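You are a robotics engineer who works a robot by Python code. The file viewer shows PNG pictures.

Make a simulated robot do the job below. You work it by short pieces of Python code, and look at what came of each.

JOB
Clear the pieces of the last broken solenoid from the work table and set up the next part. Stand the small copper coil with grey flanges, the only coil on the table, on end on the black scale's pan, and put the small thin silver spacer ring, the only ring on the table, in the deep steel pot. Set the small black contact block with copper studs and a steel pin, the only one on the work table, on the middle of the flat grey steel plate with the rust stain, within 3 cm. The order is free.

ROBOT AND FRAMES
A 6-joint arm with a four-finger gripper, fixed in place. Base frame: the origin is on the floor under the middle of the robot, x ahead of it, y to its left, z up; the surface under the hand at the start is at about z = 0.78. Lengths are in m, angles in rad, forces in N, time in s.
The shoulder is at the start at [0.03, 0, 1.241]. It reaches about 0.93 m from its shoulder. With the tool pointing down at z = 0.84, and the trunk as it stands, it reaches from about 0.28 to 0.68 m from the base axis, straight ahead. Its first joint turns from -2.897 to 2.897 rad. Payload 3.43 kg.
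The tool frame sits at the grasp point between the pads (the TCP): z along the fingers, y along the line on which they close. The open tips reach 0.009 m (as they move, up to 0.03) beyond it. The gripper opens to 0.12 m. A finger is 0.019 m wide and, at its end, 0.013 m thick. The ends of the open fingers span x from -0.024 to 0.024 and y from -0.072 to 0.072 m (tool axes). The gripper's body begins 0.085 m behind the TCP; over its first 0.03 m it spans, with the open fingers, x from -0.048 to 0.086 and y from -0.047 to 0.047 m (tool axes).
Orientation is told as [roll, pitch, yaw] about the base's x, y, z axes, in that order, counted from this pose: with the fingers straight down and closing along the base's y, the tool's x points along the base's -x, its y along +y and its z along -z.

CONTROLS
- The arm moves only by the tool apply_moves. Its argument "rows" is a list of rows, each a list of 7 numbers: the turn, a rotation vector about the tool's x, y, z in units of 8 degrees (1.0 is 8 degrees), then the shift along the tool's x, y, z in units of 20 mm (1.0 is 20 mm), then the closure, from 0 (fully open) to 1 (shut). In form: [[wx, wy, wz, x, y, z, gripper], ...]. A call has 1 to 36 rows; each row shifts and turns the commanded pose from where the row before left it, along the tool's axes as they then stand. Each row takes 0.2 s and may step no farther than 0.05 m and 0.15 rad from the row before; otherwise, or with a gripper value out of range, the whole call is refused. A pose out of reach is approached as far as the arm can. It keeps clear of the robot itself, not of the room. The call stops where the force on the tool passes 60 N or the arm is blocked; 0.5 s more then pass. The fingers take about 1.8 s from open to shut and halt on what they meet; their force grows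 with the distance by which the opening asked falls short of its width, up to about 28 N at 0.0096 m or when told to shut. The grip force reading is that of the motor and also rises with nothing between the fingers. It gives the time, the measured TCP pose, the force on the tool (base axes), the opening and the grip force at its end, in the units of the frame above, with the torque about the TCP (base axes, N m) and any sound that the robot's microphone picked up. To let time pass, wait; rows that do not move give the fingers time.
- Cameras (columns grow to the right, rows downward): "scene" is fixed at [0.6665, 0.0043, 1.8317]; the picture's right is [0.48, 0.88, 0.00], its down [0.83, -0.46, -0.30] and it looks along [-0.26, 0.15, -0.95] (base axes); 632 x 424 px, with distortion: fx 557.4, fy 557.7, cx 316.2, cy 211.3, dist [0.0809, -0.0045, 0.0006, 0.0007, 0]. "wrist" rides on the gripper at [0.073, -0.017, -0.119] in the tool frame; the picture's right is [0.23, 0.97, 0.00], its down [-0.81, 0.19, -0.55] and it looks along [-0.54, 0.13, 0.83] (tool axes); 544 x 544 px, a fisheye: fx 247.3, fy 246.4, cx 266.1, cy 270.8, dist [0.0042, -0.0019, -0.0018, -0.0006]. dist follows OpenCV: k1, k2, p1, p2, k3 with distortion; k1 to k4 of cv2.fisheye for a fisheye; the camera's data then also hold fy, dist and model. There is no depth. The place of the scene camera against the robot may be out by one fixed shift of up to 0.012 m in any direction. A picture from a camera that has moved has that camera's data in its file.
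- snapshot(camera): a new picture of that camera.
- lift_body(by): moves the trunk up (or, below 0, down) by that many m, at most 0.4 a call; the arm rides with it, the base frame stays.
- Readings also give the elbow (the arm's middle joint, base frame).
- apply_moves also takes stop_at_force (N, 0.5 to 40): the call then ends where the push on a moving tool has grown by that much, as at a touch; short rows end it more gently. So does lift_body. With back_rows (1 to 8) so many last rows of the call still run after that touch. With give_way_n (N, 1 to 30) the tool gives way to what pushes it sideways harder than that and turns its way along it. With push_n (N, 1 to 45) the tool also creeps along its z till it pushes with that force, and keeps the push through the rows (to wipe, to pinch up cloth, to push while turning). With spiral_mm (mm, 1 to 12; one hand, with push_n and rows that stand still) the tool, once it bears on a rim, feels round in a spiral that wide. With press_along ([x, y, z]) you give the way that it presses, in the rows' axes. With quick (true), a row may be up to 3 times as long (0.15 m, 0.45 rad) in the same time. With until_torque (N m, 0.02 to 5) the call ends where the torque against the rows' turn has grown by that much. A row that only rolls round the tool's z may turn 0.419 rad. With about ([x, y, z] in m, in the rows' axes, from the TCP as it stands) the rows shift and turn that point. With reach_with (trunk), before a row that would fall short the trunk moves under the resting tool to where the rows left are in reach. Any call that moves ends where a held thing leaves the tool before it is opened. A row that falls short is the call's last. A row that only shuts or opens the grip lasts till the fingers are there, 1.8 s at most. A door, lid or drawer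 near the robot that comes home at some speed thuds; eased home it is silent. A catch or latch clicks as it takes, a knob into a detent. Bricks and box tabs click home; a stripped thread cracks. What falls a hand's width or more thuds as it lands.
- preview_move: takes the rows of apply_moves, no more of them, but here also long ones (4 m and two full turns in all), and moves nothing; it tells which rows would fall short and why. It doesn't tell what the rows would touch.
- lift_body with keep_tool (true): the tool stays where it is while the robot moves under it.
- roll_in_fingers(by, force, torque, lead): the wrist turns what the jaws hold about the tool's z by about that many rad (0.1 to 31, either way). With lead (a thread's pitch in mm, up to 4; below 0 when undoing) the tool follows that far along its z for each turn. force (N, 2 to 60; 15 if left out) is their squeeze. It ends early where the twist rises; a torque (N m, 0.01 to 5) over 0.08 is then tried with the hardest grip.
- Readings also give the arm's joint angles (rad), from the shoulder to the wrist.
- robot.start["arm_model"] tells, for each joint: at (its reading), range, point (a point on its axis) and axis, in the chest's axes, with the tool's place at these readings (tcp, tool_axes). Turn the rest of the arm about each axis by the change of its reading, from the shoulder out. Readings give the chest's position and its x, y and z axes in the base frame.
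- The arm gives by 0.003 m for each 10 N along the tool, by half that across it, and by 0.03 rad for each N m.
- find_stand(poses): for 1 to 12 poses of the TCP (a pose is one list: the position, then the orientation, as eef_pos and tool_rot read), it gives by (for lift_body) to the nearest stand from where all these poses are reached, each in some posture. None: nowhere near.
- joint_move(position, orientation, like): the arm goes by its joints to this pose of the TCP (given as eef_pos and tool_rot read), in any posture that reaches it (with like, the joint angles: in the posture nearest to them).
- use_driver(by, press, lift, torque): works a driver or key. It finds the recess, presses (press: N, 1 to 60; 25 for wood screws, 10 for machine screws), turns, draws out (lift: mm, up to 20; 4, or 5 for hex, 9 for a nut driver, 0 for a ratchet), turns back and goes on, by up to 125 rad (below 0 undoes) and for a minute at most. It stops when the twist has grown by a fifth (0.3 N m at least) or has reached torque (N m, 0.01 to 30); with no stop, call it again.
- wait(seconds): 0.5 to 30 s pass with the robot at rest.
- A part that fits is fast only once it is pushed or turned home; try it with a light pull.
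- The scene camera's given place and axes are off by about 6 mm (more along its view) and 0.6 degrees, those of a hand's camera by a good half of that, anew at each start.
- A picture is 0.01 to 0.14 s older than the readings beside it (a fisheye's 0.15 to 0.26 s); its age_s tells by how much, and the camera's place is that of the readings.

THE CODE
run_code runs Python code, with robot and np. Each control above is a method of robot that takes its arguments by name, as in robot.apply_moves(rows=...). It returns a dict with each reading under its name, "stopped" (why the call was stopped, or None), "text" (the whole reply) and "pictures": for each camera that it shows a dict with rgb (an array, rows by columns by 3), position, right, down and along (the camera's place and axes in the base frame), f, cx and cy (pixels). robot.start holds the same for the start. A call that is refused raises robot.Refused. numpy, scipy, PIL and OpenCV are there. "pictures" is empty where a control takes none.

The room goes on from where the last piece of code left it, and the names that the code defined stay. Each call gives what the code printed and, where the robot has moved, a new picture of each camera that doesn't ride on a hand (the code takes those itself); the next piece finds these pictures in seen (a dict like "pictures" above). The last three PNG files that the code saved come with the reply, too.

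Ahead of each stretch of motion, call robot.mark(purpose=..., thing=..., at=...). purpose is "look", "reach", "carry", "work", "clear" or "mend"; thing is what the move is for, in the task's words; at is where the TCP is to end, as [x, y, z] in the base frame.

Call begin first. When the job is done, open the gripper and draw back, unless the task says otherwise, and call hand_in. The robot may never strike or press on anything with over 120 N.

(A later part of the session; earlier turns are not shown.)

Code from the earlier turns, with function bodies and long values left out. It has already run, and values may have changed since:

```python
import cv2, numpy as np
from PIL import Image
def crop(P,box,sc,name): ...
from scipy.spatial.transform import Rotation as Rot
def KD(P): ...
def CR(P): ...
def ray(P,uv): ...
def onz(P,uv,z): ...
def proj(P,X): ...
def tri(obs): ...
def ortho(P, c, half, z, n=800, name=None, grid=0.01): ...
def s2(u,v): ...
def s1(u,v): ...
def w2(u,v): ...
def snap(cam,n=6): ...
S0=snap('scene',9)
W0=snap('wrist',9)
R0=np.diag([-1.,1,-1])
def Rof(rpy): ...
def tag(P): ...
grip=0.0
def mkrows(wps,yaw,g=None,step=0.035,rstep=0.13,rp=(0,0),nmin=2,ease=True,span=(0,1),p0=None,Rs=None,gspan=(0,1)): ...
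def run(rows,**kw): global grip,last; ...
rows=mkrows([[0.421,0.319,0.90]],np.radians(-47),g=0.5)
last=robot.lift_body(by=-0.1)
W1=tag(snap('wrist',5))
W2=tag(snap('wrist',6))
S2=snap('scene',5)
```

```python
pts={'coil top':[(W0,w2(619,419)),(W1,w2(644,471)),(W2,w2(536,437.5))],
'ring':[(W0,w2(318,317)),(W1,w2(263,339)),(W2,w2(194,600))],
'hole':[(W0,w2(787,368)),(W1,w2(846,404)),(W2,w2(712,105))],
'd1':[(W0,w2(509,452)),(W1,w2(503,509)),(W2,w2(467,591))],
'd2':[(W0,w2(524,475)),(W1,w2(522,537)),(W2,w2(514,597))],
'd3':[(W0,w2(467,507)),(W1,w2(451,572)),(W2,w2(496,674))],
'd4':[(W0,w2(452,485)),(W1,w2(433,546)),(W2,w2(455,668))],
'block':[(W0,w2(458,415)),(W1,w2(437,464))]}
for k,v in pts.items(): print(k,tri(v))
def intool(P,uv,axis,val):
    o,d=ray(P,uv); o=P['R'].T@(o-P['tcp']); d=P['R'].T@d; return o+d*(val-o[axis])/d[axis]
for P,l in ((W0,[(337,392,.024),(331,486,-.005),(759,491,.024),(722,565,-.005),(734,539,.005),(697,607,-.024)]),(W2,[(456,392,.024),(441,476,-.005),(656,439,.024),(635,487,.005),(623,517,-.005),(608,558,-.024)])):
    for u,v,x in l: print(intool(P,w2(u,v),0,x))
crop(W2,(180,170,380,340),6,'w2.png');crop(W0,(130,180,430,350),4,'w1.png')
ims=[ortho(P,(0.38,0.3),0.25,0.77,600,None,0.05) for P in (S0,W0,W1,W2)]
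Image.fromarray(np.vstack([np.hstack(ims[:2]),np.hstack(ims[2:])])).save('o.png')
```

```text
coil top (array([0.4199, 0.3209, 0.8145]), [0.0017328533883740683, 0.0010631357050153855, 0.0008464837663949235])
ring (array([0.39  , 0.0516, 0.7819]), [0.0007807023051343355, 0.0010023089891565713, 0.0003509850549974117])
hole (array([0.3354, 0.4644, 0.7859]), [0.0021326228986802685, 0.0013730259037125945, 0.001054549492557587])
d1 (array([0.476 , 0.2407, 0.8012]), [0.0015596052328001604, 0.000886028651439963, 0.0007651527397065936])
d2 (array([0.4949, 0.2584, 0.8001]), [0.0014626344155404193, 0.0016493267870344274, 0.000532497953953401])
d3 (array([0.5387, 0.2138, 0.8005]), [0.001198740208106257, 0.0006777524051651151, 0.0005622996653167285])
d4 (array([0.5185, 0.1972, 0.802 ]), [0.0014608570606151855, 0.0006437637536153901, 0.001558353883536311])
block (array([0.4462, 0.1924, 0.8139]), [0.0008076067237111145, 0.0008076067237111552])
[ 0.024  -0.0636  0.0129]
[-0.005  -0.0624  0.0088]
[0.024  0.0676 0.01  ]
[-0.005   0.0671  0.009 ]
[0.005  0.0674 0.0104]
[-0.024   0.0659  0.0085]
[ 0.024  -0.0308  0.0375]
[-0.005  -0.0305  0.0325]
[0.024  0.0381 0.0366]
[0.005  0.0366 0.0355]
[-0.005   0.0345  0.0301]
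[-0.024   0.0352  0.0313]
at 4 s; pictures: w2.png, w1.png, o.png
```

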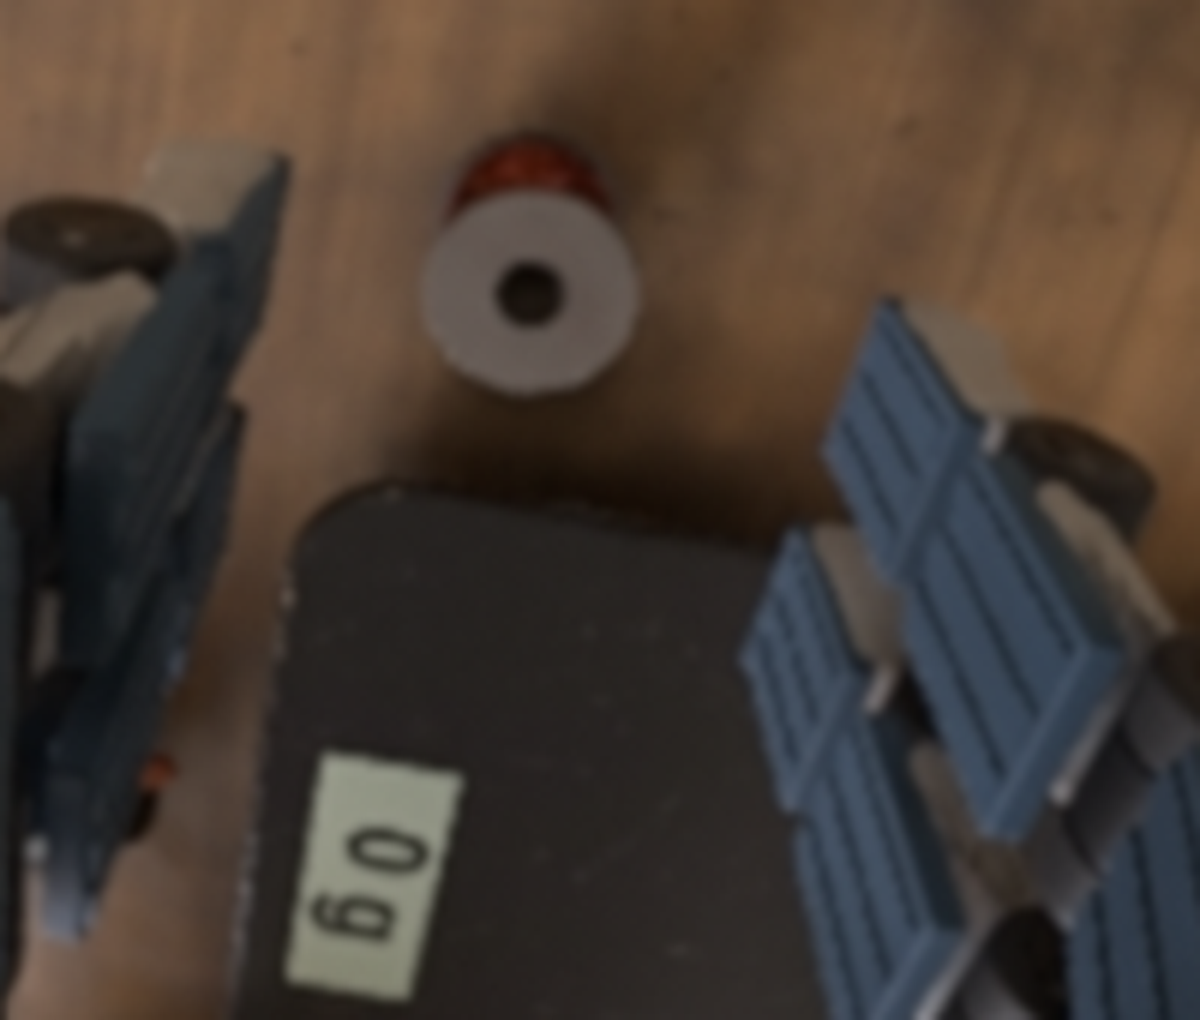

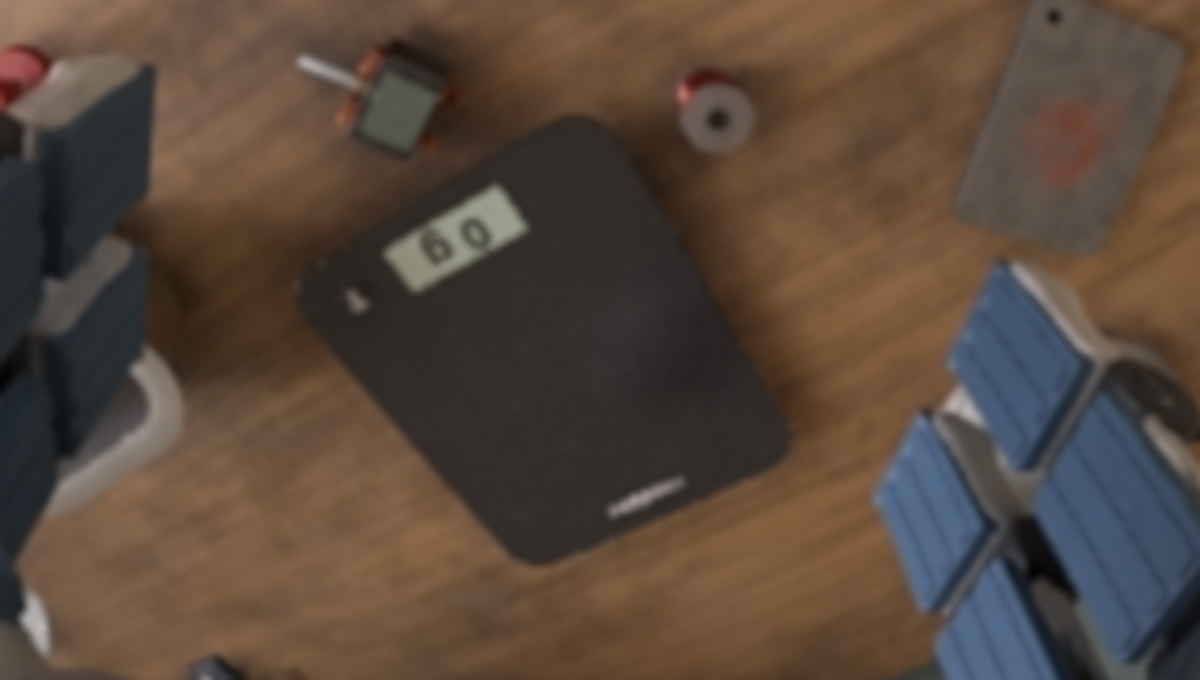

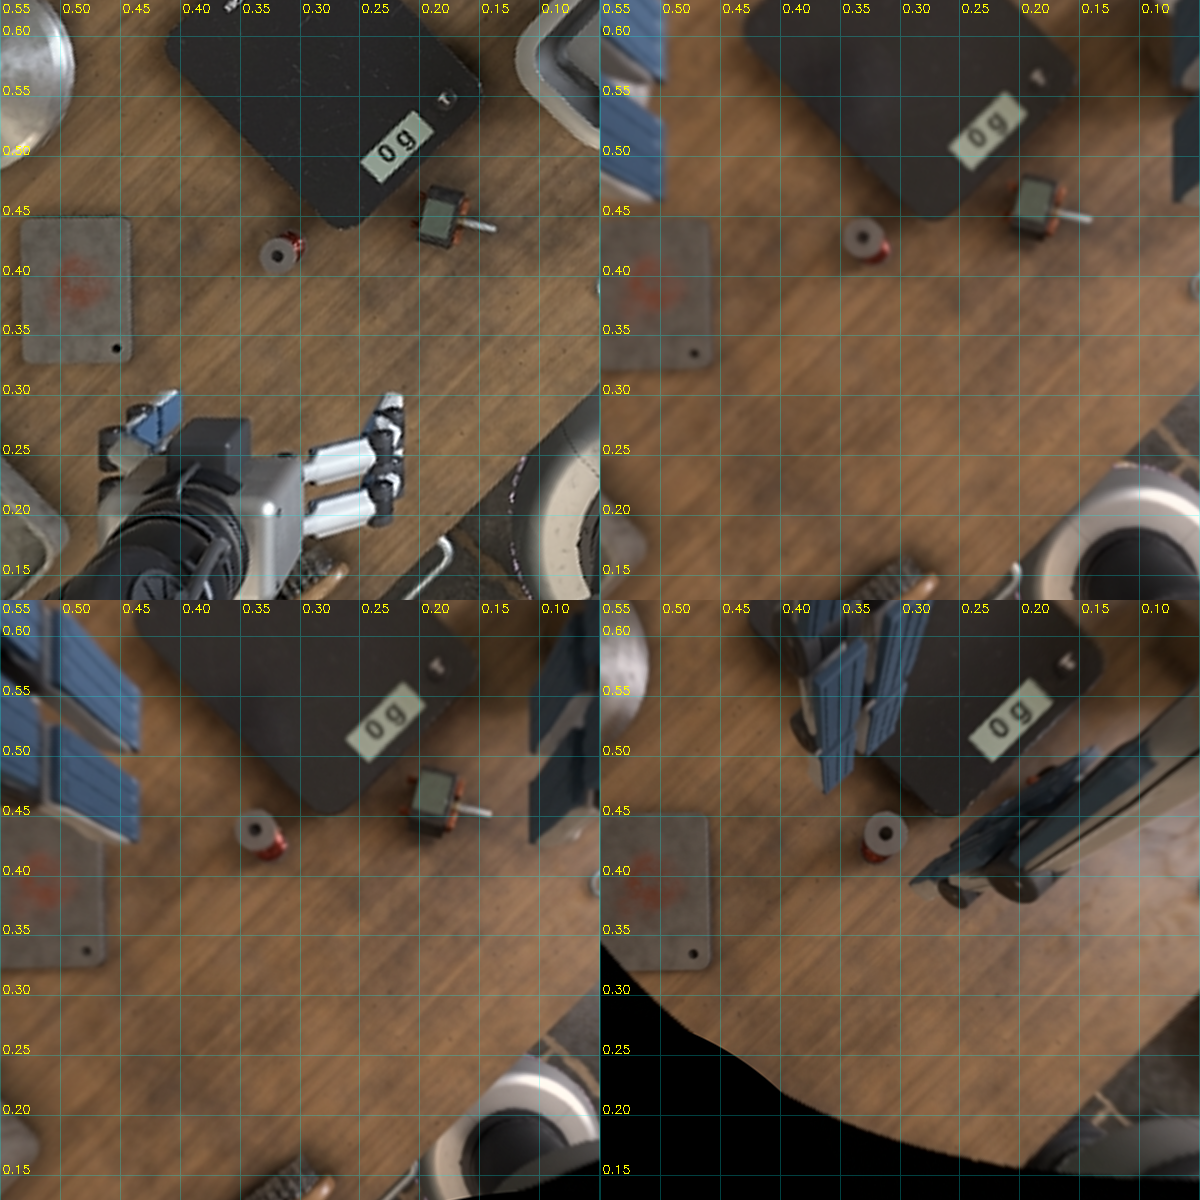

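```python
from scipy.optimize import least_squares
def woodmatch(Pa,Pb,c=(0.42,0.25),half=0.35,z=0.78,n=700,ph=28,sr=26,stp=30,thr=0.7):
    out=[];F=[];M=[]
    for P in (Pa,Pb):
        im=ortho(P,c,half,z,n,None,0); hsv=cv2.cvtColor(cv2.GaussianBlur(im,(0,0),1.5),cv2.COLOR_RGB2HSV)
        m=((hsv[...,0]>=8)&(hsv[...,0]<=22)&(hsv[...,1]>55)&(hsv[...,2]>55)).astype(np.float32)
        g=np.log(im[...,0].astype(np.float32)+5)
        f=cv2.GaussianBlur(g,(0,0),1.5)-cv2.GaussianBlur(g*m,(0,0),10)/(cv2.GaussianBlur(m,(0,0),10)+1e-6)
        F.append(f*m);M.append(m)
    k=2*half/(n-1)
    for r in range(ph+sr,n-ph-sr,stp):
        for q in range(ph+sr,n-ph-sr,stp):
            if M[0][r-ph:r+ph+1,q-ph:q+ph+1].mean()<0.995: continue
            res=cv2.matchTemplate(F[1][r-ph-sr:r+ph+sr+1,q-ph-sr:q+ph+sr+1],F[0][r-ph:r+ph+1,q-ph:q+ph+1],cv2.TM_CCOEFF_NORMED)
            _,mx,_,(j,i)=cv2.minMaxLoc(res)
            if mx<thr or i in(0,2*sr) or j in(0,2*sr): continue
            if M[1][r+i-sr-ph:r+i-sr+ph+1,q+j-sr-ph:q+j-sr+ph+1].mean()<0.995: continue
            w=res[i-1:i+2,j-1:j+2].astype(float); gr=np.array([w[2,1]-w[0,1],w[1,2]-w[1,0]])/2
            hx=(w[2,2]-w[2,0]-w[0,2]+w[0,0])/4; H=np.array([[w[2,1]-2*w[1,1]+w[0,1],hx],[hx,w[1,2]-2*w[1,1]+w[1,0]]])
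            d=-np.linalg.solve(H,gr)
            if np.abs(d).max()>1.5: continue
            Xa=[c[0]+half-r*k,c[1]+half-q*k,z]; Xb=[c[0]+half-(r+i-sr+d[0])*k,c[1]+half-(q+j-sr+d[1])*k,z]
            out.append((proj(Pa,Xa)[0],proj(Pb,Xb)[0]))
    return out
def fix(P,x):
    Q=dict(P); C=CR(P); e=x[:6] if P['model']=='fisheye' else x[6:12]
    Q['position']=P['position']+C@e[:3]; C2=C@Rot.from_rotvec(e[3:]).as_matrix()
    Q['right'],Q['down'],Q['along']=C2.T; return Q
def camdirs(P,uvs): return np.array([CR(P).T@ray(P,uv)[1] for uv in uvs])
pairs=[]
def addpair(a,b,**kw):
    m=woodmatch(a,b,**kw); print(len(m),end=' ')
    if m: pairs.append((a,b,camdirs(a,[u for u,v in m]),camdirs(b,[v for u,v in m])))
for a,b in [(W0,W1),(W1,W2),(W0,W2),(S0,W0),(S0,W1),(S0,W2),(S2,W1),(S2,W2)]: addpair(a,b)
def c6(u,v): return (180+(u+.5)/6-.5,170+(v+.5)/6-.5)
def c4(u,v): return (130+(u+.5)/4-.5,180+(v+.5)/4-.5)
def s9(u,v): return (310+(u+.5)/9-.5,175+(v+.5)/9-.5)
# symmetric finger corners (left, right)
sym=[(W2,c6(290,157),c6(887,296)),(W2,c6(246,407),c6(793,531)),(W0,c4(156,66),c4(1001,259)),(W0,c4(146,249),c4(919,410))]
def resid(x):
    r=[x[:3]/0.002,x[3:6]/0.004,x[6:9]/0.008,x[9:12]/0.008,[(x[12]-0.78)/0.006]]
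    for a,b,da,db in pairs:
        X=[]
        for P,d in((a,da),(b,db)):
            Q=fix(P,x); D=d@CR(Q).T; X.append(Q['position']+D*((x[12]-Q['position'][2])/D[:,2])[:,None])
        r.append((X[0]-X[1])[:,:2].ravel()/0.0015)
    for P,l,rr in sym:
        Q=fix(P,x); xs=0.024 if l[1]<220 else -0.005
        A=intool(Q,l,0,xs); B=intool(Q,rr,2,A[2]); r.append([(A[1]+B[1])/0.0007,(A[0]-B[0])/0.001])
    return np.concatenate(r)
def solve():
    global cal
    x0=np.zeros(13);x0[12]=0.78
    s=least_squares(resid,x0,loss='soft_l1',x_scale=0.003); cal=s.x; print(cal,np.sqrt(np.mean(s.fun**2)),s.fun[-8:]); print(np.sqrt(np.diag(np.linalg.inv(s.jac.T@s.jac))))
solve()
pts['coil top'].append((S0,s9(750,180))); pts['ring'].append((S0,s2(152,536))); pts['block'].append((S0,s9(303,578))); pts['hole'].append((S0,s1(1074,337)))
for k,v in pts.items(): print(k,tri([(fix(P,cal),uv) for P,uv in v]))
for P,l,rr in sym:
    xs=0.024 if l[1]<220 else -0.005
    print(intool(fix(P,cal),l,0,xs),intool(fix(P,cal),rr,0,xs),intool(fix(P,cal),l,1,-P['open']/2),intool(fix(P,cal),rr,1,P['open']/2))
```

```text
117 59 66 65 53 40 66 44 [-0.0027  0.0031  0.0014 -0.0019  0.0035 -0.0034  0.0118 -0.0037 -0.0038
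  0.0055 -0.0018 -0.0097  0.786 ] 1.1653328781623464 [ 1.5213 -0.1454  1.1731  1.0185 -0.3418 -0.332  -0.3582  0.256 ]
[0.0003 0.0017 0.0023 0.0009 0.0013 0.0021 0.0035 0.0034 0.0031 0.003
 0.0031 0.0023 0.0029]
coil top (array([0.4221, 0.3186, 0.8191]), [0.0009475306913918982, 0.0011295831321286509, 0.0009115385950681058, 0.0008220288736800423])
ring (array([0.3936, 0.0535, 0.7874]), [0.0013130812598584917, 0.0011514323280340114, 0.0013895537776766741, 0.0003185911037648961])
hole (array([0.3383, 0.4592, 0.7917]), [0.0012596642030140665, 0.001529127574505034, 0.00103368188181921, 0.0008698341869325043])
d1 (array([0.4772, 0.2397, 0.8067]), [0.0007860658659008868, 0.0011073697799867707, 0.0007253803374629357])
d2 (array([0.4958, 0.2572, 0.8057]), [0.0007921752501887788, 0.0019418246005311164, 0.0019102503605492632])
d3 (array([0.5395, 0.2134, 0.8057]), [0.00019005624602927613, 0.0010228352908537037, 0.001066153375518098])
d4 (array([0.5196, 0.197 , 0.807 ]), [0.0006655460197816846, 0.0006813587645650263, 3.578883463707913e-05])
block (array([0.4525, 0.1918, 0.8113]), [0.001244055809463427, 0.00021720888742819848, 0.00102709827631114])
[ 0.024  -0.031   0.0237] [0.024  0.0322 0.0241] [ 0.0278 -0.03    0.0118] [0.026  0.0299 0.0179]
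[-0.005  -0.0309  0.0243] [-0.005   0.0311  0.0223] [ 0.001  -0.03    0.0127] [-0.0033  0.0299  0.0192]
[ 0.024  -0.0605 -0.    ] [0.024  0.0608 0.0009] [ 0.0246 -0.0599 -0.0017] [ 0.0245  0.0599 -0.0006]
[-0.005  -0.0611  0.0021] [-0.005   0.0605  0.0017] [-0.003  -0.0599 -0.0012] [-0.0044  0.0599  0.0007]
at 4 s; pictures: none, as the robot has not moved
```

```python
Q=fix(W2,cal)
for uv in [c6(887,296),c6(965,420),c6(1095,640)]: print(intool(Q,uv,0,0.024))
print([onz(Q,c6(*uv),0.819) for uv in [(530,293),(422,293),(638,293),(530,189),(530,396)]])
robot.mark(purpose='reach',thing='small copper coil',at=[0.422,0.319,0.821])
run(mkrows([[0.4218,0.3192,0.821]],np.radians(-47),step=0.018))
W3=tag(snap('wrist',5)); crop(W3,(160,150,400,390),5,'w2.png')
```

```text
[0.024  0.0322 0.0241]
[ 0.024   0.0329 -0.0048]
[ 0.024   0.0338 -0.0384]
[array([0.4214, 0.3182, 0.819 ]), array([0.4135, 0.3063, 0.819 ]), array([0.4292, 0.3303, 0.819 ]), array([0.4092, 0.3262, 0.819 ]), array([0.4342, 0.3099, 0.819 ])]
time: 5.4
eef_pos: [0.4212, 0.319, 0.8195]
tool_rot: [0.007, -0.003, -0.826]
contact_force: [-0.1, 0.1, -0.1]
moment: [0.05, 0.01, -0.02]
opening: 0.0599
finger_force: 0.1
joint angles: [-0.686, 0.913, 0.0, 1.686, -0.003, 0.538, 1.513]
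joints allow a turn about the tool's z of: [1.396, -4.538]
at 5 s; pictures: scene, w2.png
```

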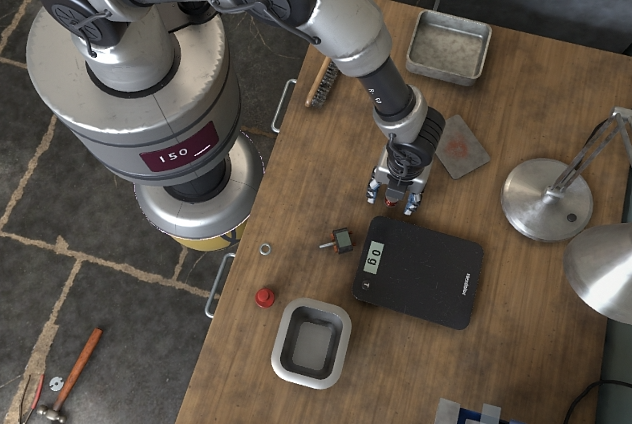

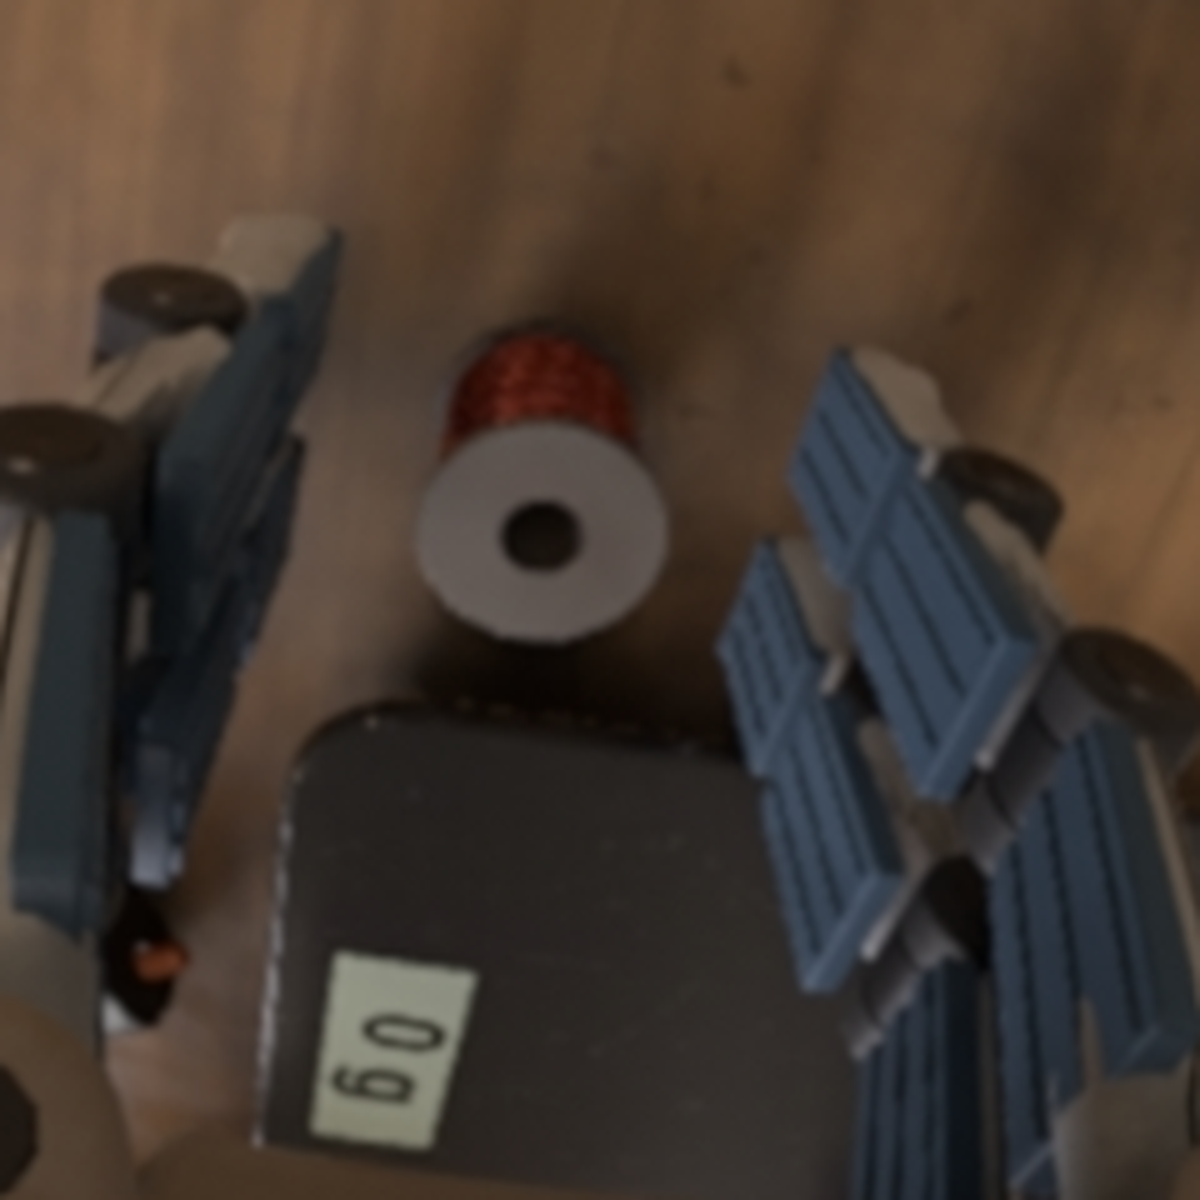

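```python
def c5(u,v): return (160+(u+.5)/5-.5,150+(v+.5)/5-.5)
for a,b in [(W2,W3),(W1,W3),(S0,W3)]: addpair(a,b)
solve()
pts['coil top'].append((W3,c5(542,536)))
X,e=tri([(fix(P,cal),uv) for P,uv in pts['coil top']]); t=W3['R'].T@(X-W3['tcp']); print(X,e,t)
if abs(t[0])<0.003 and abs(t[1])<0.003:
    run([[0,0,0,0,0,0,g] for g in (0.6,0.7,0.77,0.83,0.87,0.87)])
    W4=tag(snap('wrist',5)); crop(W4,(160,150,400,390),5,'w2.png')
```

```text
53 40 37 [-0.0027  0.0006  0.0034 -0.0015  0.0049 -0.0076  0.0115 -0.0032 -0.004
  0.0049 -0.0023 -0.0141  0.7814] 1.286961905435636 [ 2.0432 -0.4486  1.6151  0.7182 -0.0159 -0.9192 -0.0725 -0.3596]
[0.0003 0.0016 0.0023 0.0008 0.0012 0.0021 0.0033 0.0033 0.0031 0.0028
 0.003  0.0023 0.0028]
[0.4211 0.3189 0.8146] [0.0010291569592822468, 0.0013086441102724022, 0.0003729215490219447, 0.0007927690679412674, 0.0007558486690878846] [ 0.     -0.0002  0.0049]
time: 8.4
eef_pos: [0.4202, 0.3192, 0.8203]
tool_rot: [0.007, -0.003, -0.826]
contact_force: [0.4, 0.4, 0.1]
mean force: [-0.02, 0.09, 0.01]
moment: [-0.03, -0.01, -0.02]
opening: 0.028
finger_force: 27.1
joint angles: [-0.686, 0.911, 0.0, 1.682, -0.003, 0.541, 1.513]
joints allow a turn about the tool's z of: [1.396, -4.538]
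at 8 s; pictures: scene, w2.png
```

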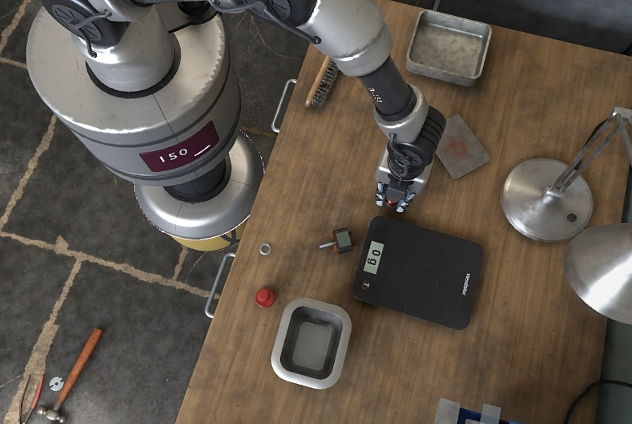

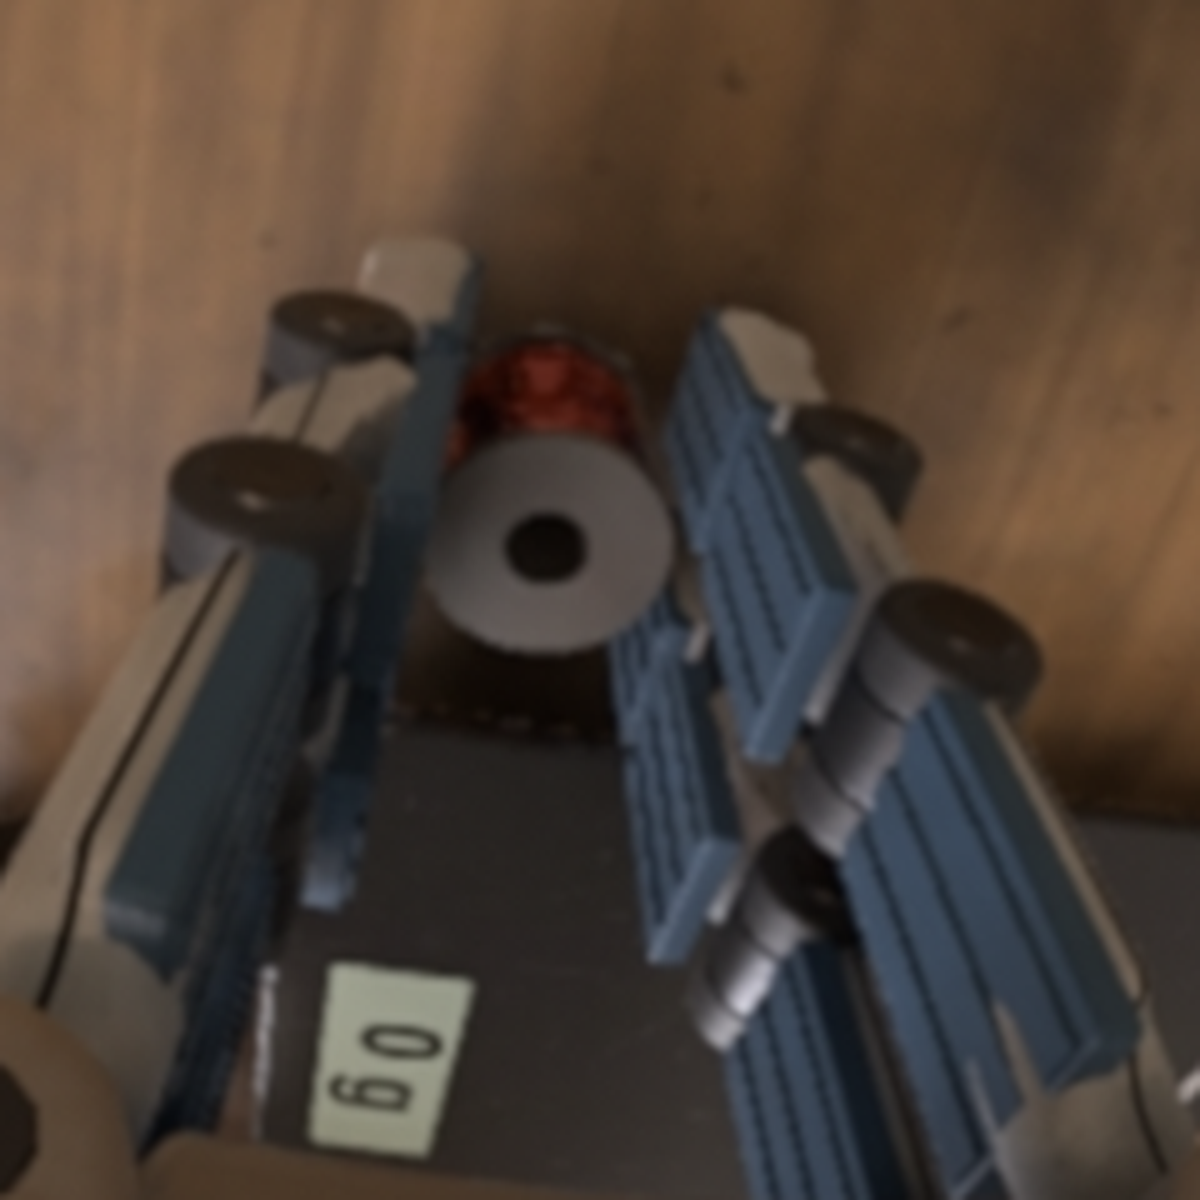

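```python
for k in ('d1','d2','d3','d4'): print(k,tri([(fix(P,cal),uv) for P,uv in pts[k]]))
Sq=fix(S0,cal)
cs=np.array([onz(Sq,s1(*uv),0.801) for uv in [(937,544),(1203,614),(1162,820),(886,740)]]); print(cs,cs.mean(0))
robot.mark(purpose='carry',thing='small copper coil',at=[0.572,0.290,0.840])
run(mkrows([[0.4202,0.3192,0.89],[0.572,0.290,0.90],[0.572,0.290,0.850]],-0.826,step=0.03,rp=(0.005,-0.002)))
W5=tag(snap('wrist',5)); crop(W5,(160,150,400,390),4,'w2.png');crop(W5,(0,0,544,544),2,'w1.png')
```

```text
d1 (array([0.477 , 0.2399, 0.8023]), [0.0009609745806295432, 0.0010602415989937988, 0.0003434489207494986])
d2 (array([0.4956, 0.2576, 0.8013]), [0.0009083005708197967, 0.0018689827120099145, 0.0015071265287903888])
d3 (array([0.5396, 0.2138, 0.8014]), [0.0003693160140944241, 0.0009383338026371037, 0.0006601029808018423])
d4 (array([0.5196, 0.1972, 0.8028]), [0.0008244340918093508, 0.0006914024439812108, 0.0004416232445694379])
[[0.442  0.2681 0.801 ]
 [0.585  0.4182 0.801 ]
 [0.6998 0.3068 0.801 ]
 [0.5561 0.1585 0.801 ]] [0.5707 0.2879 0.801 ]
time: 11.0
eef_pos: [0.5745, 0.2903, 0.8482]
tool_rot: [0.007, -0.005, -0.826]
contact_force: [0.4, -0.3, 0.1]
moment: [-0.02, 0.02, 0.03]
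opening: 0.028
finger_force: 27.0
joint angles: [-0.49, 1.11, 0.0, 1.108, -0.002, 0.916, 1.314]
joints allow a turn about the tool's z of: [1.571, -4.189]
at 11 s; pictures: scene, w2.png, w1.png
```

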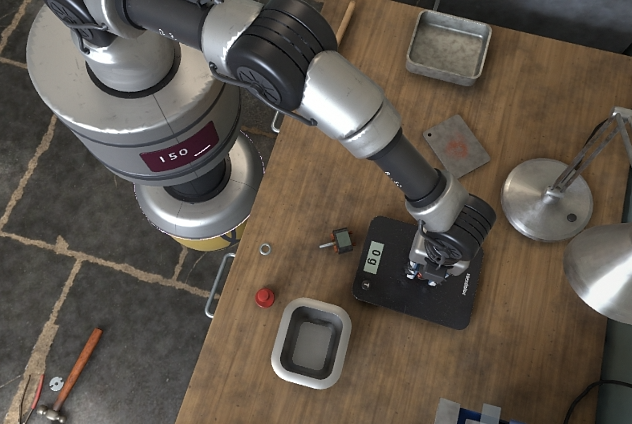

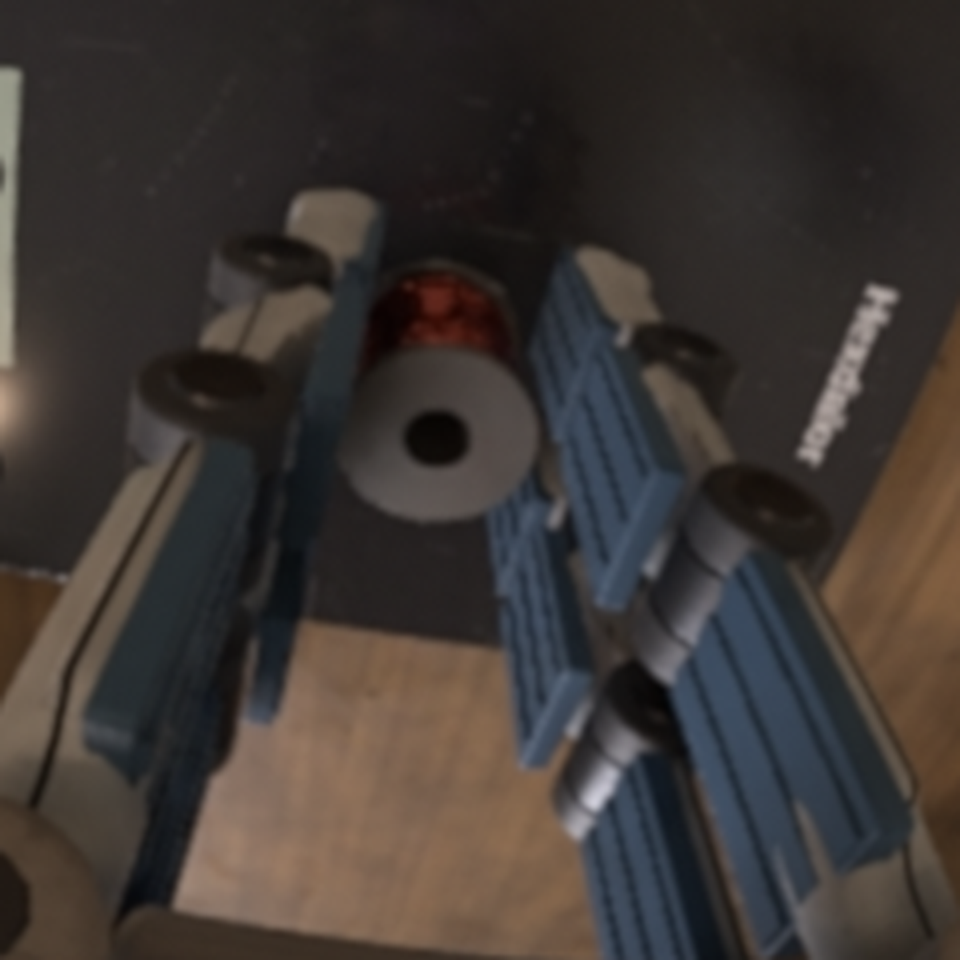

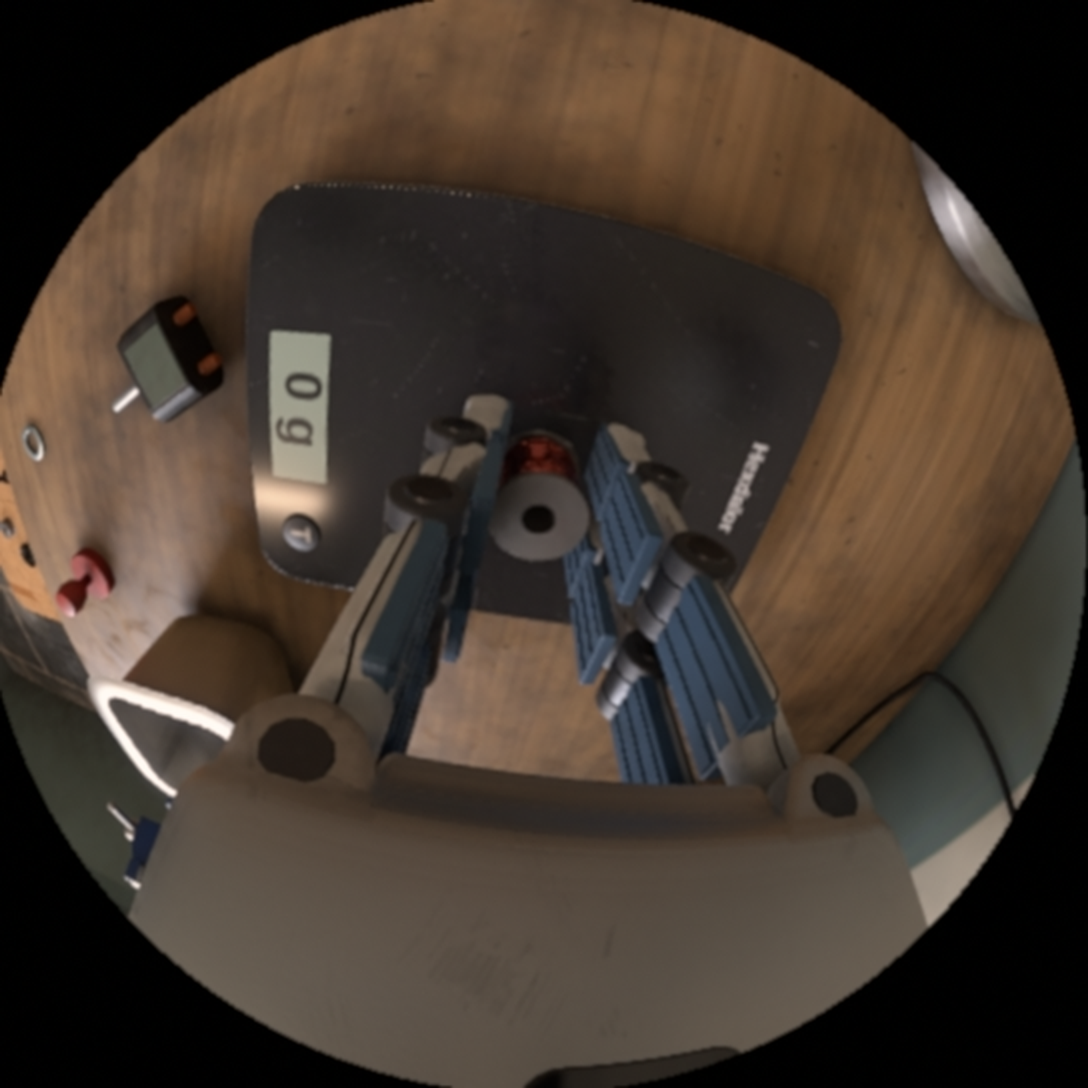

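```python
run([[0,0,0,0,0,d/20,grip] for d in (2.5,2,1.5,1,1,1,1,1,1)],stop_at_force=2.5)
W6=tag(snap('wrist',4)); crop(W6,(100,150,400,390),4,'w2.png')
```

```text
time: 13.1
eef_pos: [0.5744, 0.2913, 0.8381]
tool_rot: [0.007, -0.003, -0.826]
contact_force: [0.0, -0.8, 1.7]
moment: [0.01, -0.03, 0.01]
opening: 0.028
finger_force: 27.7
joint angles: [-0.492, 1.129, 0.0, 1.107, -0.002, 0.899, 1.316]
joints allow a turn about the tool's z of: [1.571, -4.189]
at 13 s; pictures: scene, w2.png
```

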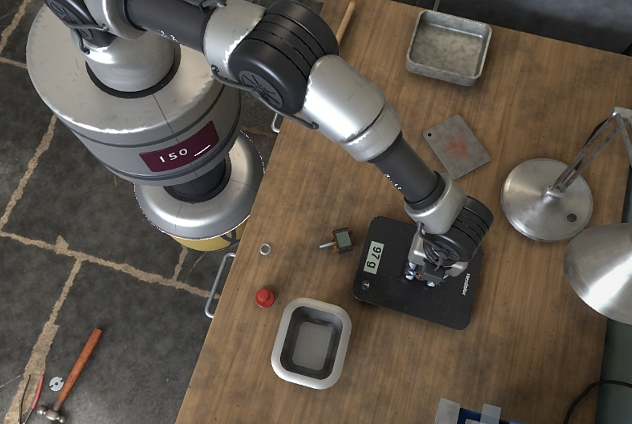

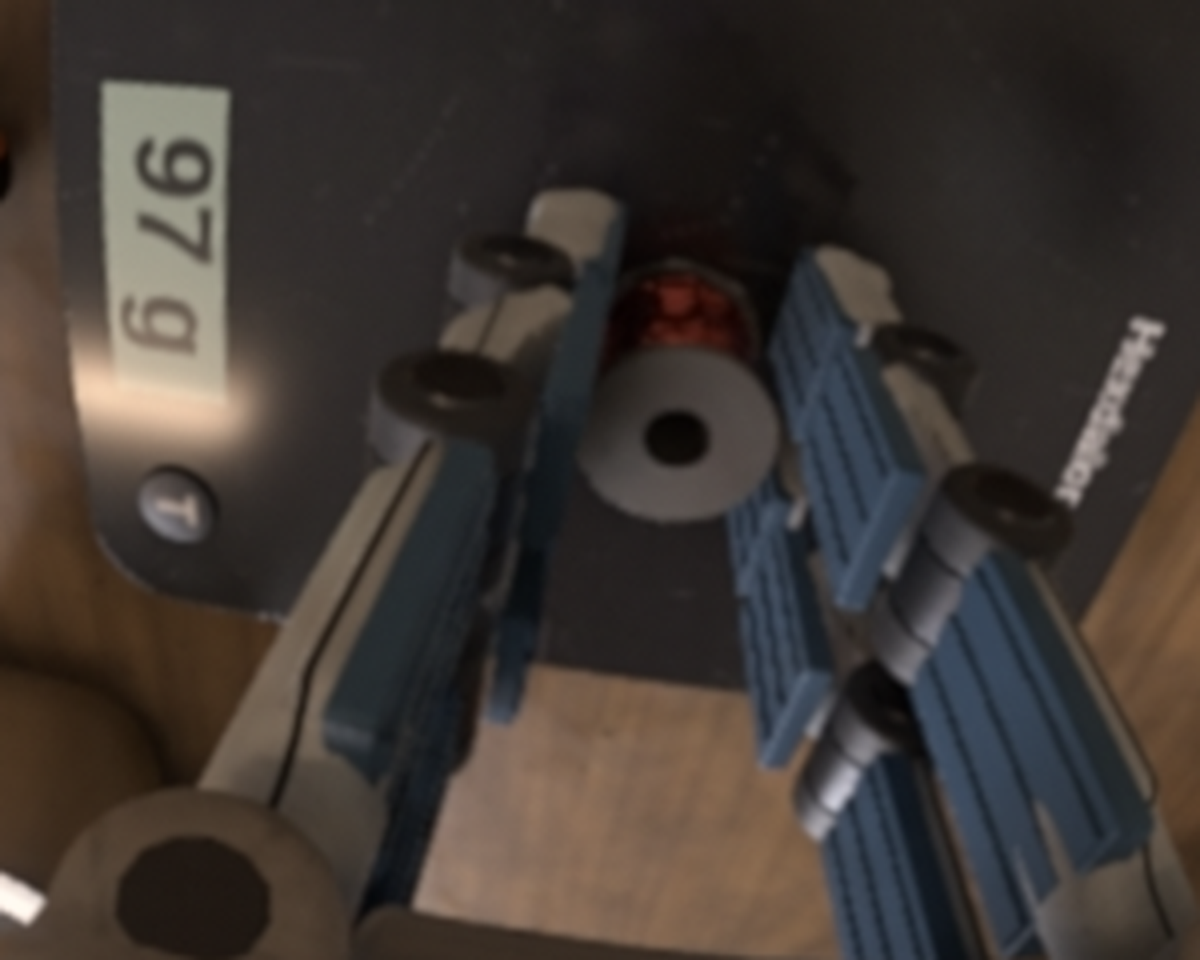

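```python
for a,b in [(W2,W5),(S0,W5),(W1,W5)]: addpair(a,b)
solve()
pts['ring'].append((W5,w2(33,442)))
X,e=tri([(fix(P,cal),uv) for P,uv in pts['ring']]); print('ring',X,e)
robot.mark(purpose='clear',thing='small copper coil',at=[0.574,0.291,0.89])
rows=[[0,0,0,0,0,0,g] for g in (0.76,0.68,0.6,0.6)]
grip=0.6
rows+=mkrows([[0.5744,0.2913,0.888]],-0.826,step=0.022)
run(rows)
W7=tag(snap('wrist',3)); crop(W7,(100,150,400,390),3,'w1.png')
robot.mark(purpose='reach',thing='silver spacer ring',at=[float(X[0]),float(X[1]),0.81])
run(mkrows([[0.52,0.22,0.915],[X[0]+0.01,X[1]+0.015,0.905],[X[0],X[1],0.85]],np.radians(-90),g=0.68,step=0.04,span=(0.1,0.9),gspan=(0.4,0.9)))
W8=tag(snap('wrist',6)); crop(W8,(0,0,544,544),2,'w2.png');crop(W8,(180,170,380,340),6,'w3.png')
```

```text
17 23 17 [-0.0022  0.0015  0.005   0.0023  0.0018 -0.0048  0.0118  0.0031  0.0016
  0.0104 -0.0023 -0.011   0.7807] 1.4079500127616673 [ 2.0054 -0.2206  1.6786  0.9    -0.0215 -0.4928  0.0098  0.0009]
[0.0003 0.0018 0.0027 0.0006 0.0008 0.0012 0.0031 0.0032 0.0033 0.0027
 0.0028 0.0014 0.0033]
ring [0.3933 0.0525 0.7814] [0.0018509758378941815, 0.0012134083648257658, 0.0010981955971572606, 0.0009532969938320096, 0.0014716326199484967]
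time: 15.2
eef_pos: [0.5743, 0.2892, 0.8865]
tool_rot: [-0.002, 0.004, -0.823]
contact_force: [0.2, -1.0, 0.1]
moment: [-0.04, 0.01, -0.05]
opening: 0.0476
finger_force: 0.1
joint angles: [-0.49, 1.049, 0.0, 1.108, 0.002, 0.99, 1.312]
joints allow a turn about the tool's z of: [1.571, -4.189]
time: 18.1
eef_pos: [0.3933, 0.0541, 0.8517]
tool_rot: [0.002, 0.001, -1.573]
contact_force: [0.4, 0.5, 0.1]
moment: [-0.03, 0.01, 0.03]
opening: 0.0395
finger_force: 0.0
joint angles: [-0.148, 0.637, 0.0, 2.222, 0.002, 0.281, 1.719]
joints allow a turn about the tool's z of: [1.222, -4.712]
at 18 s; pictures: scene, w1.png, w2.png, w3.png
```

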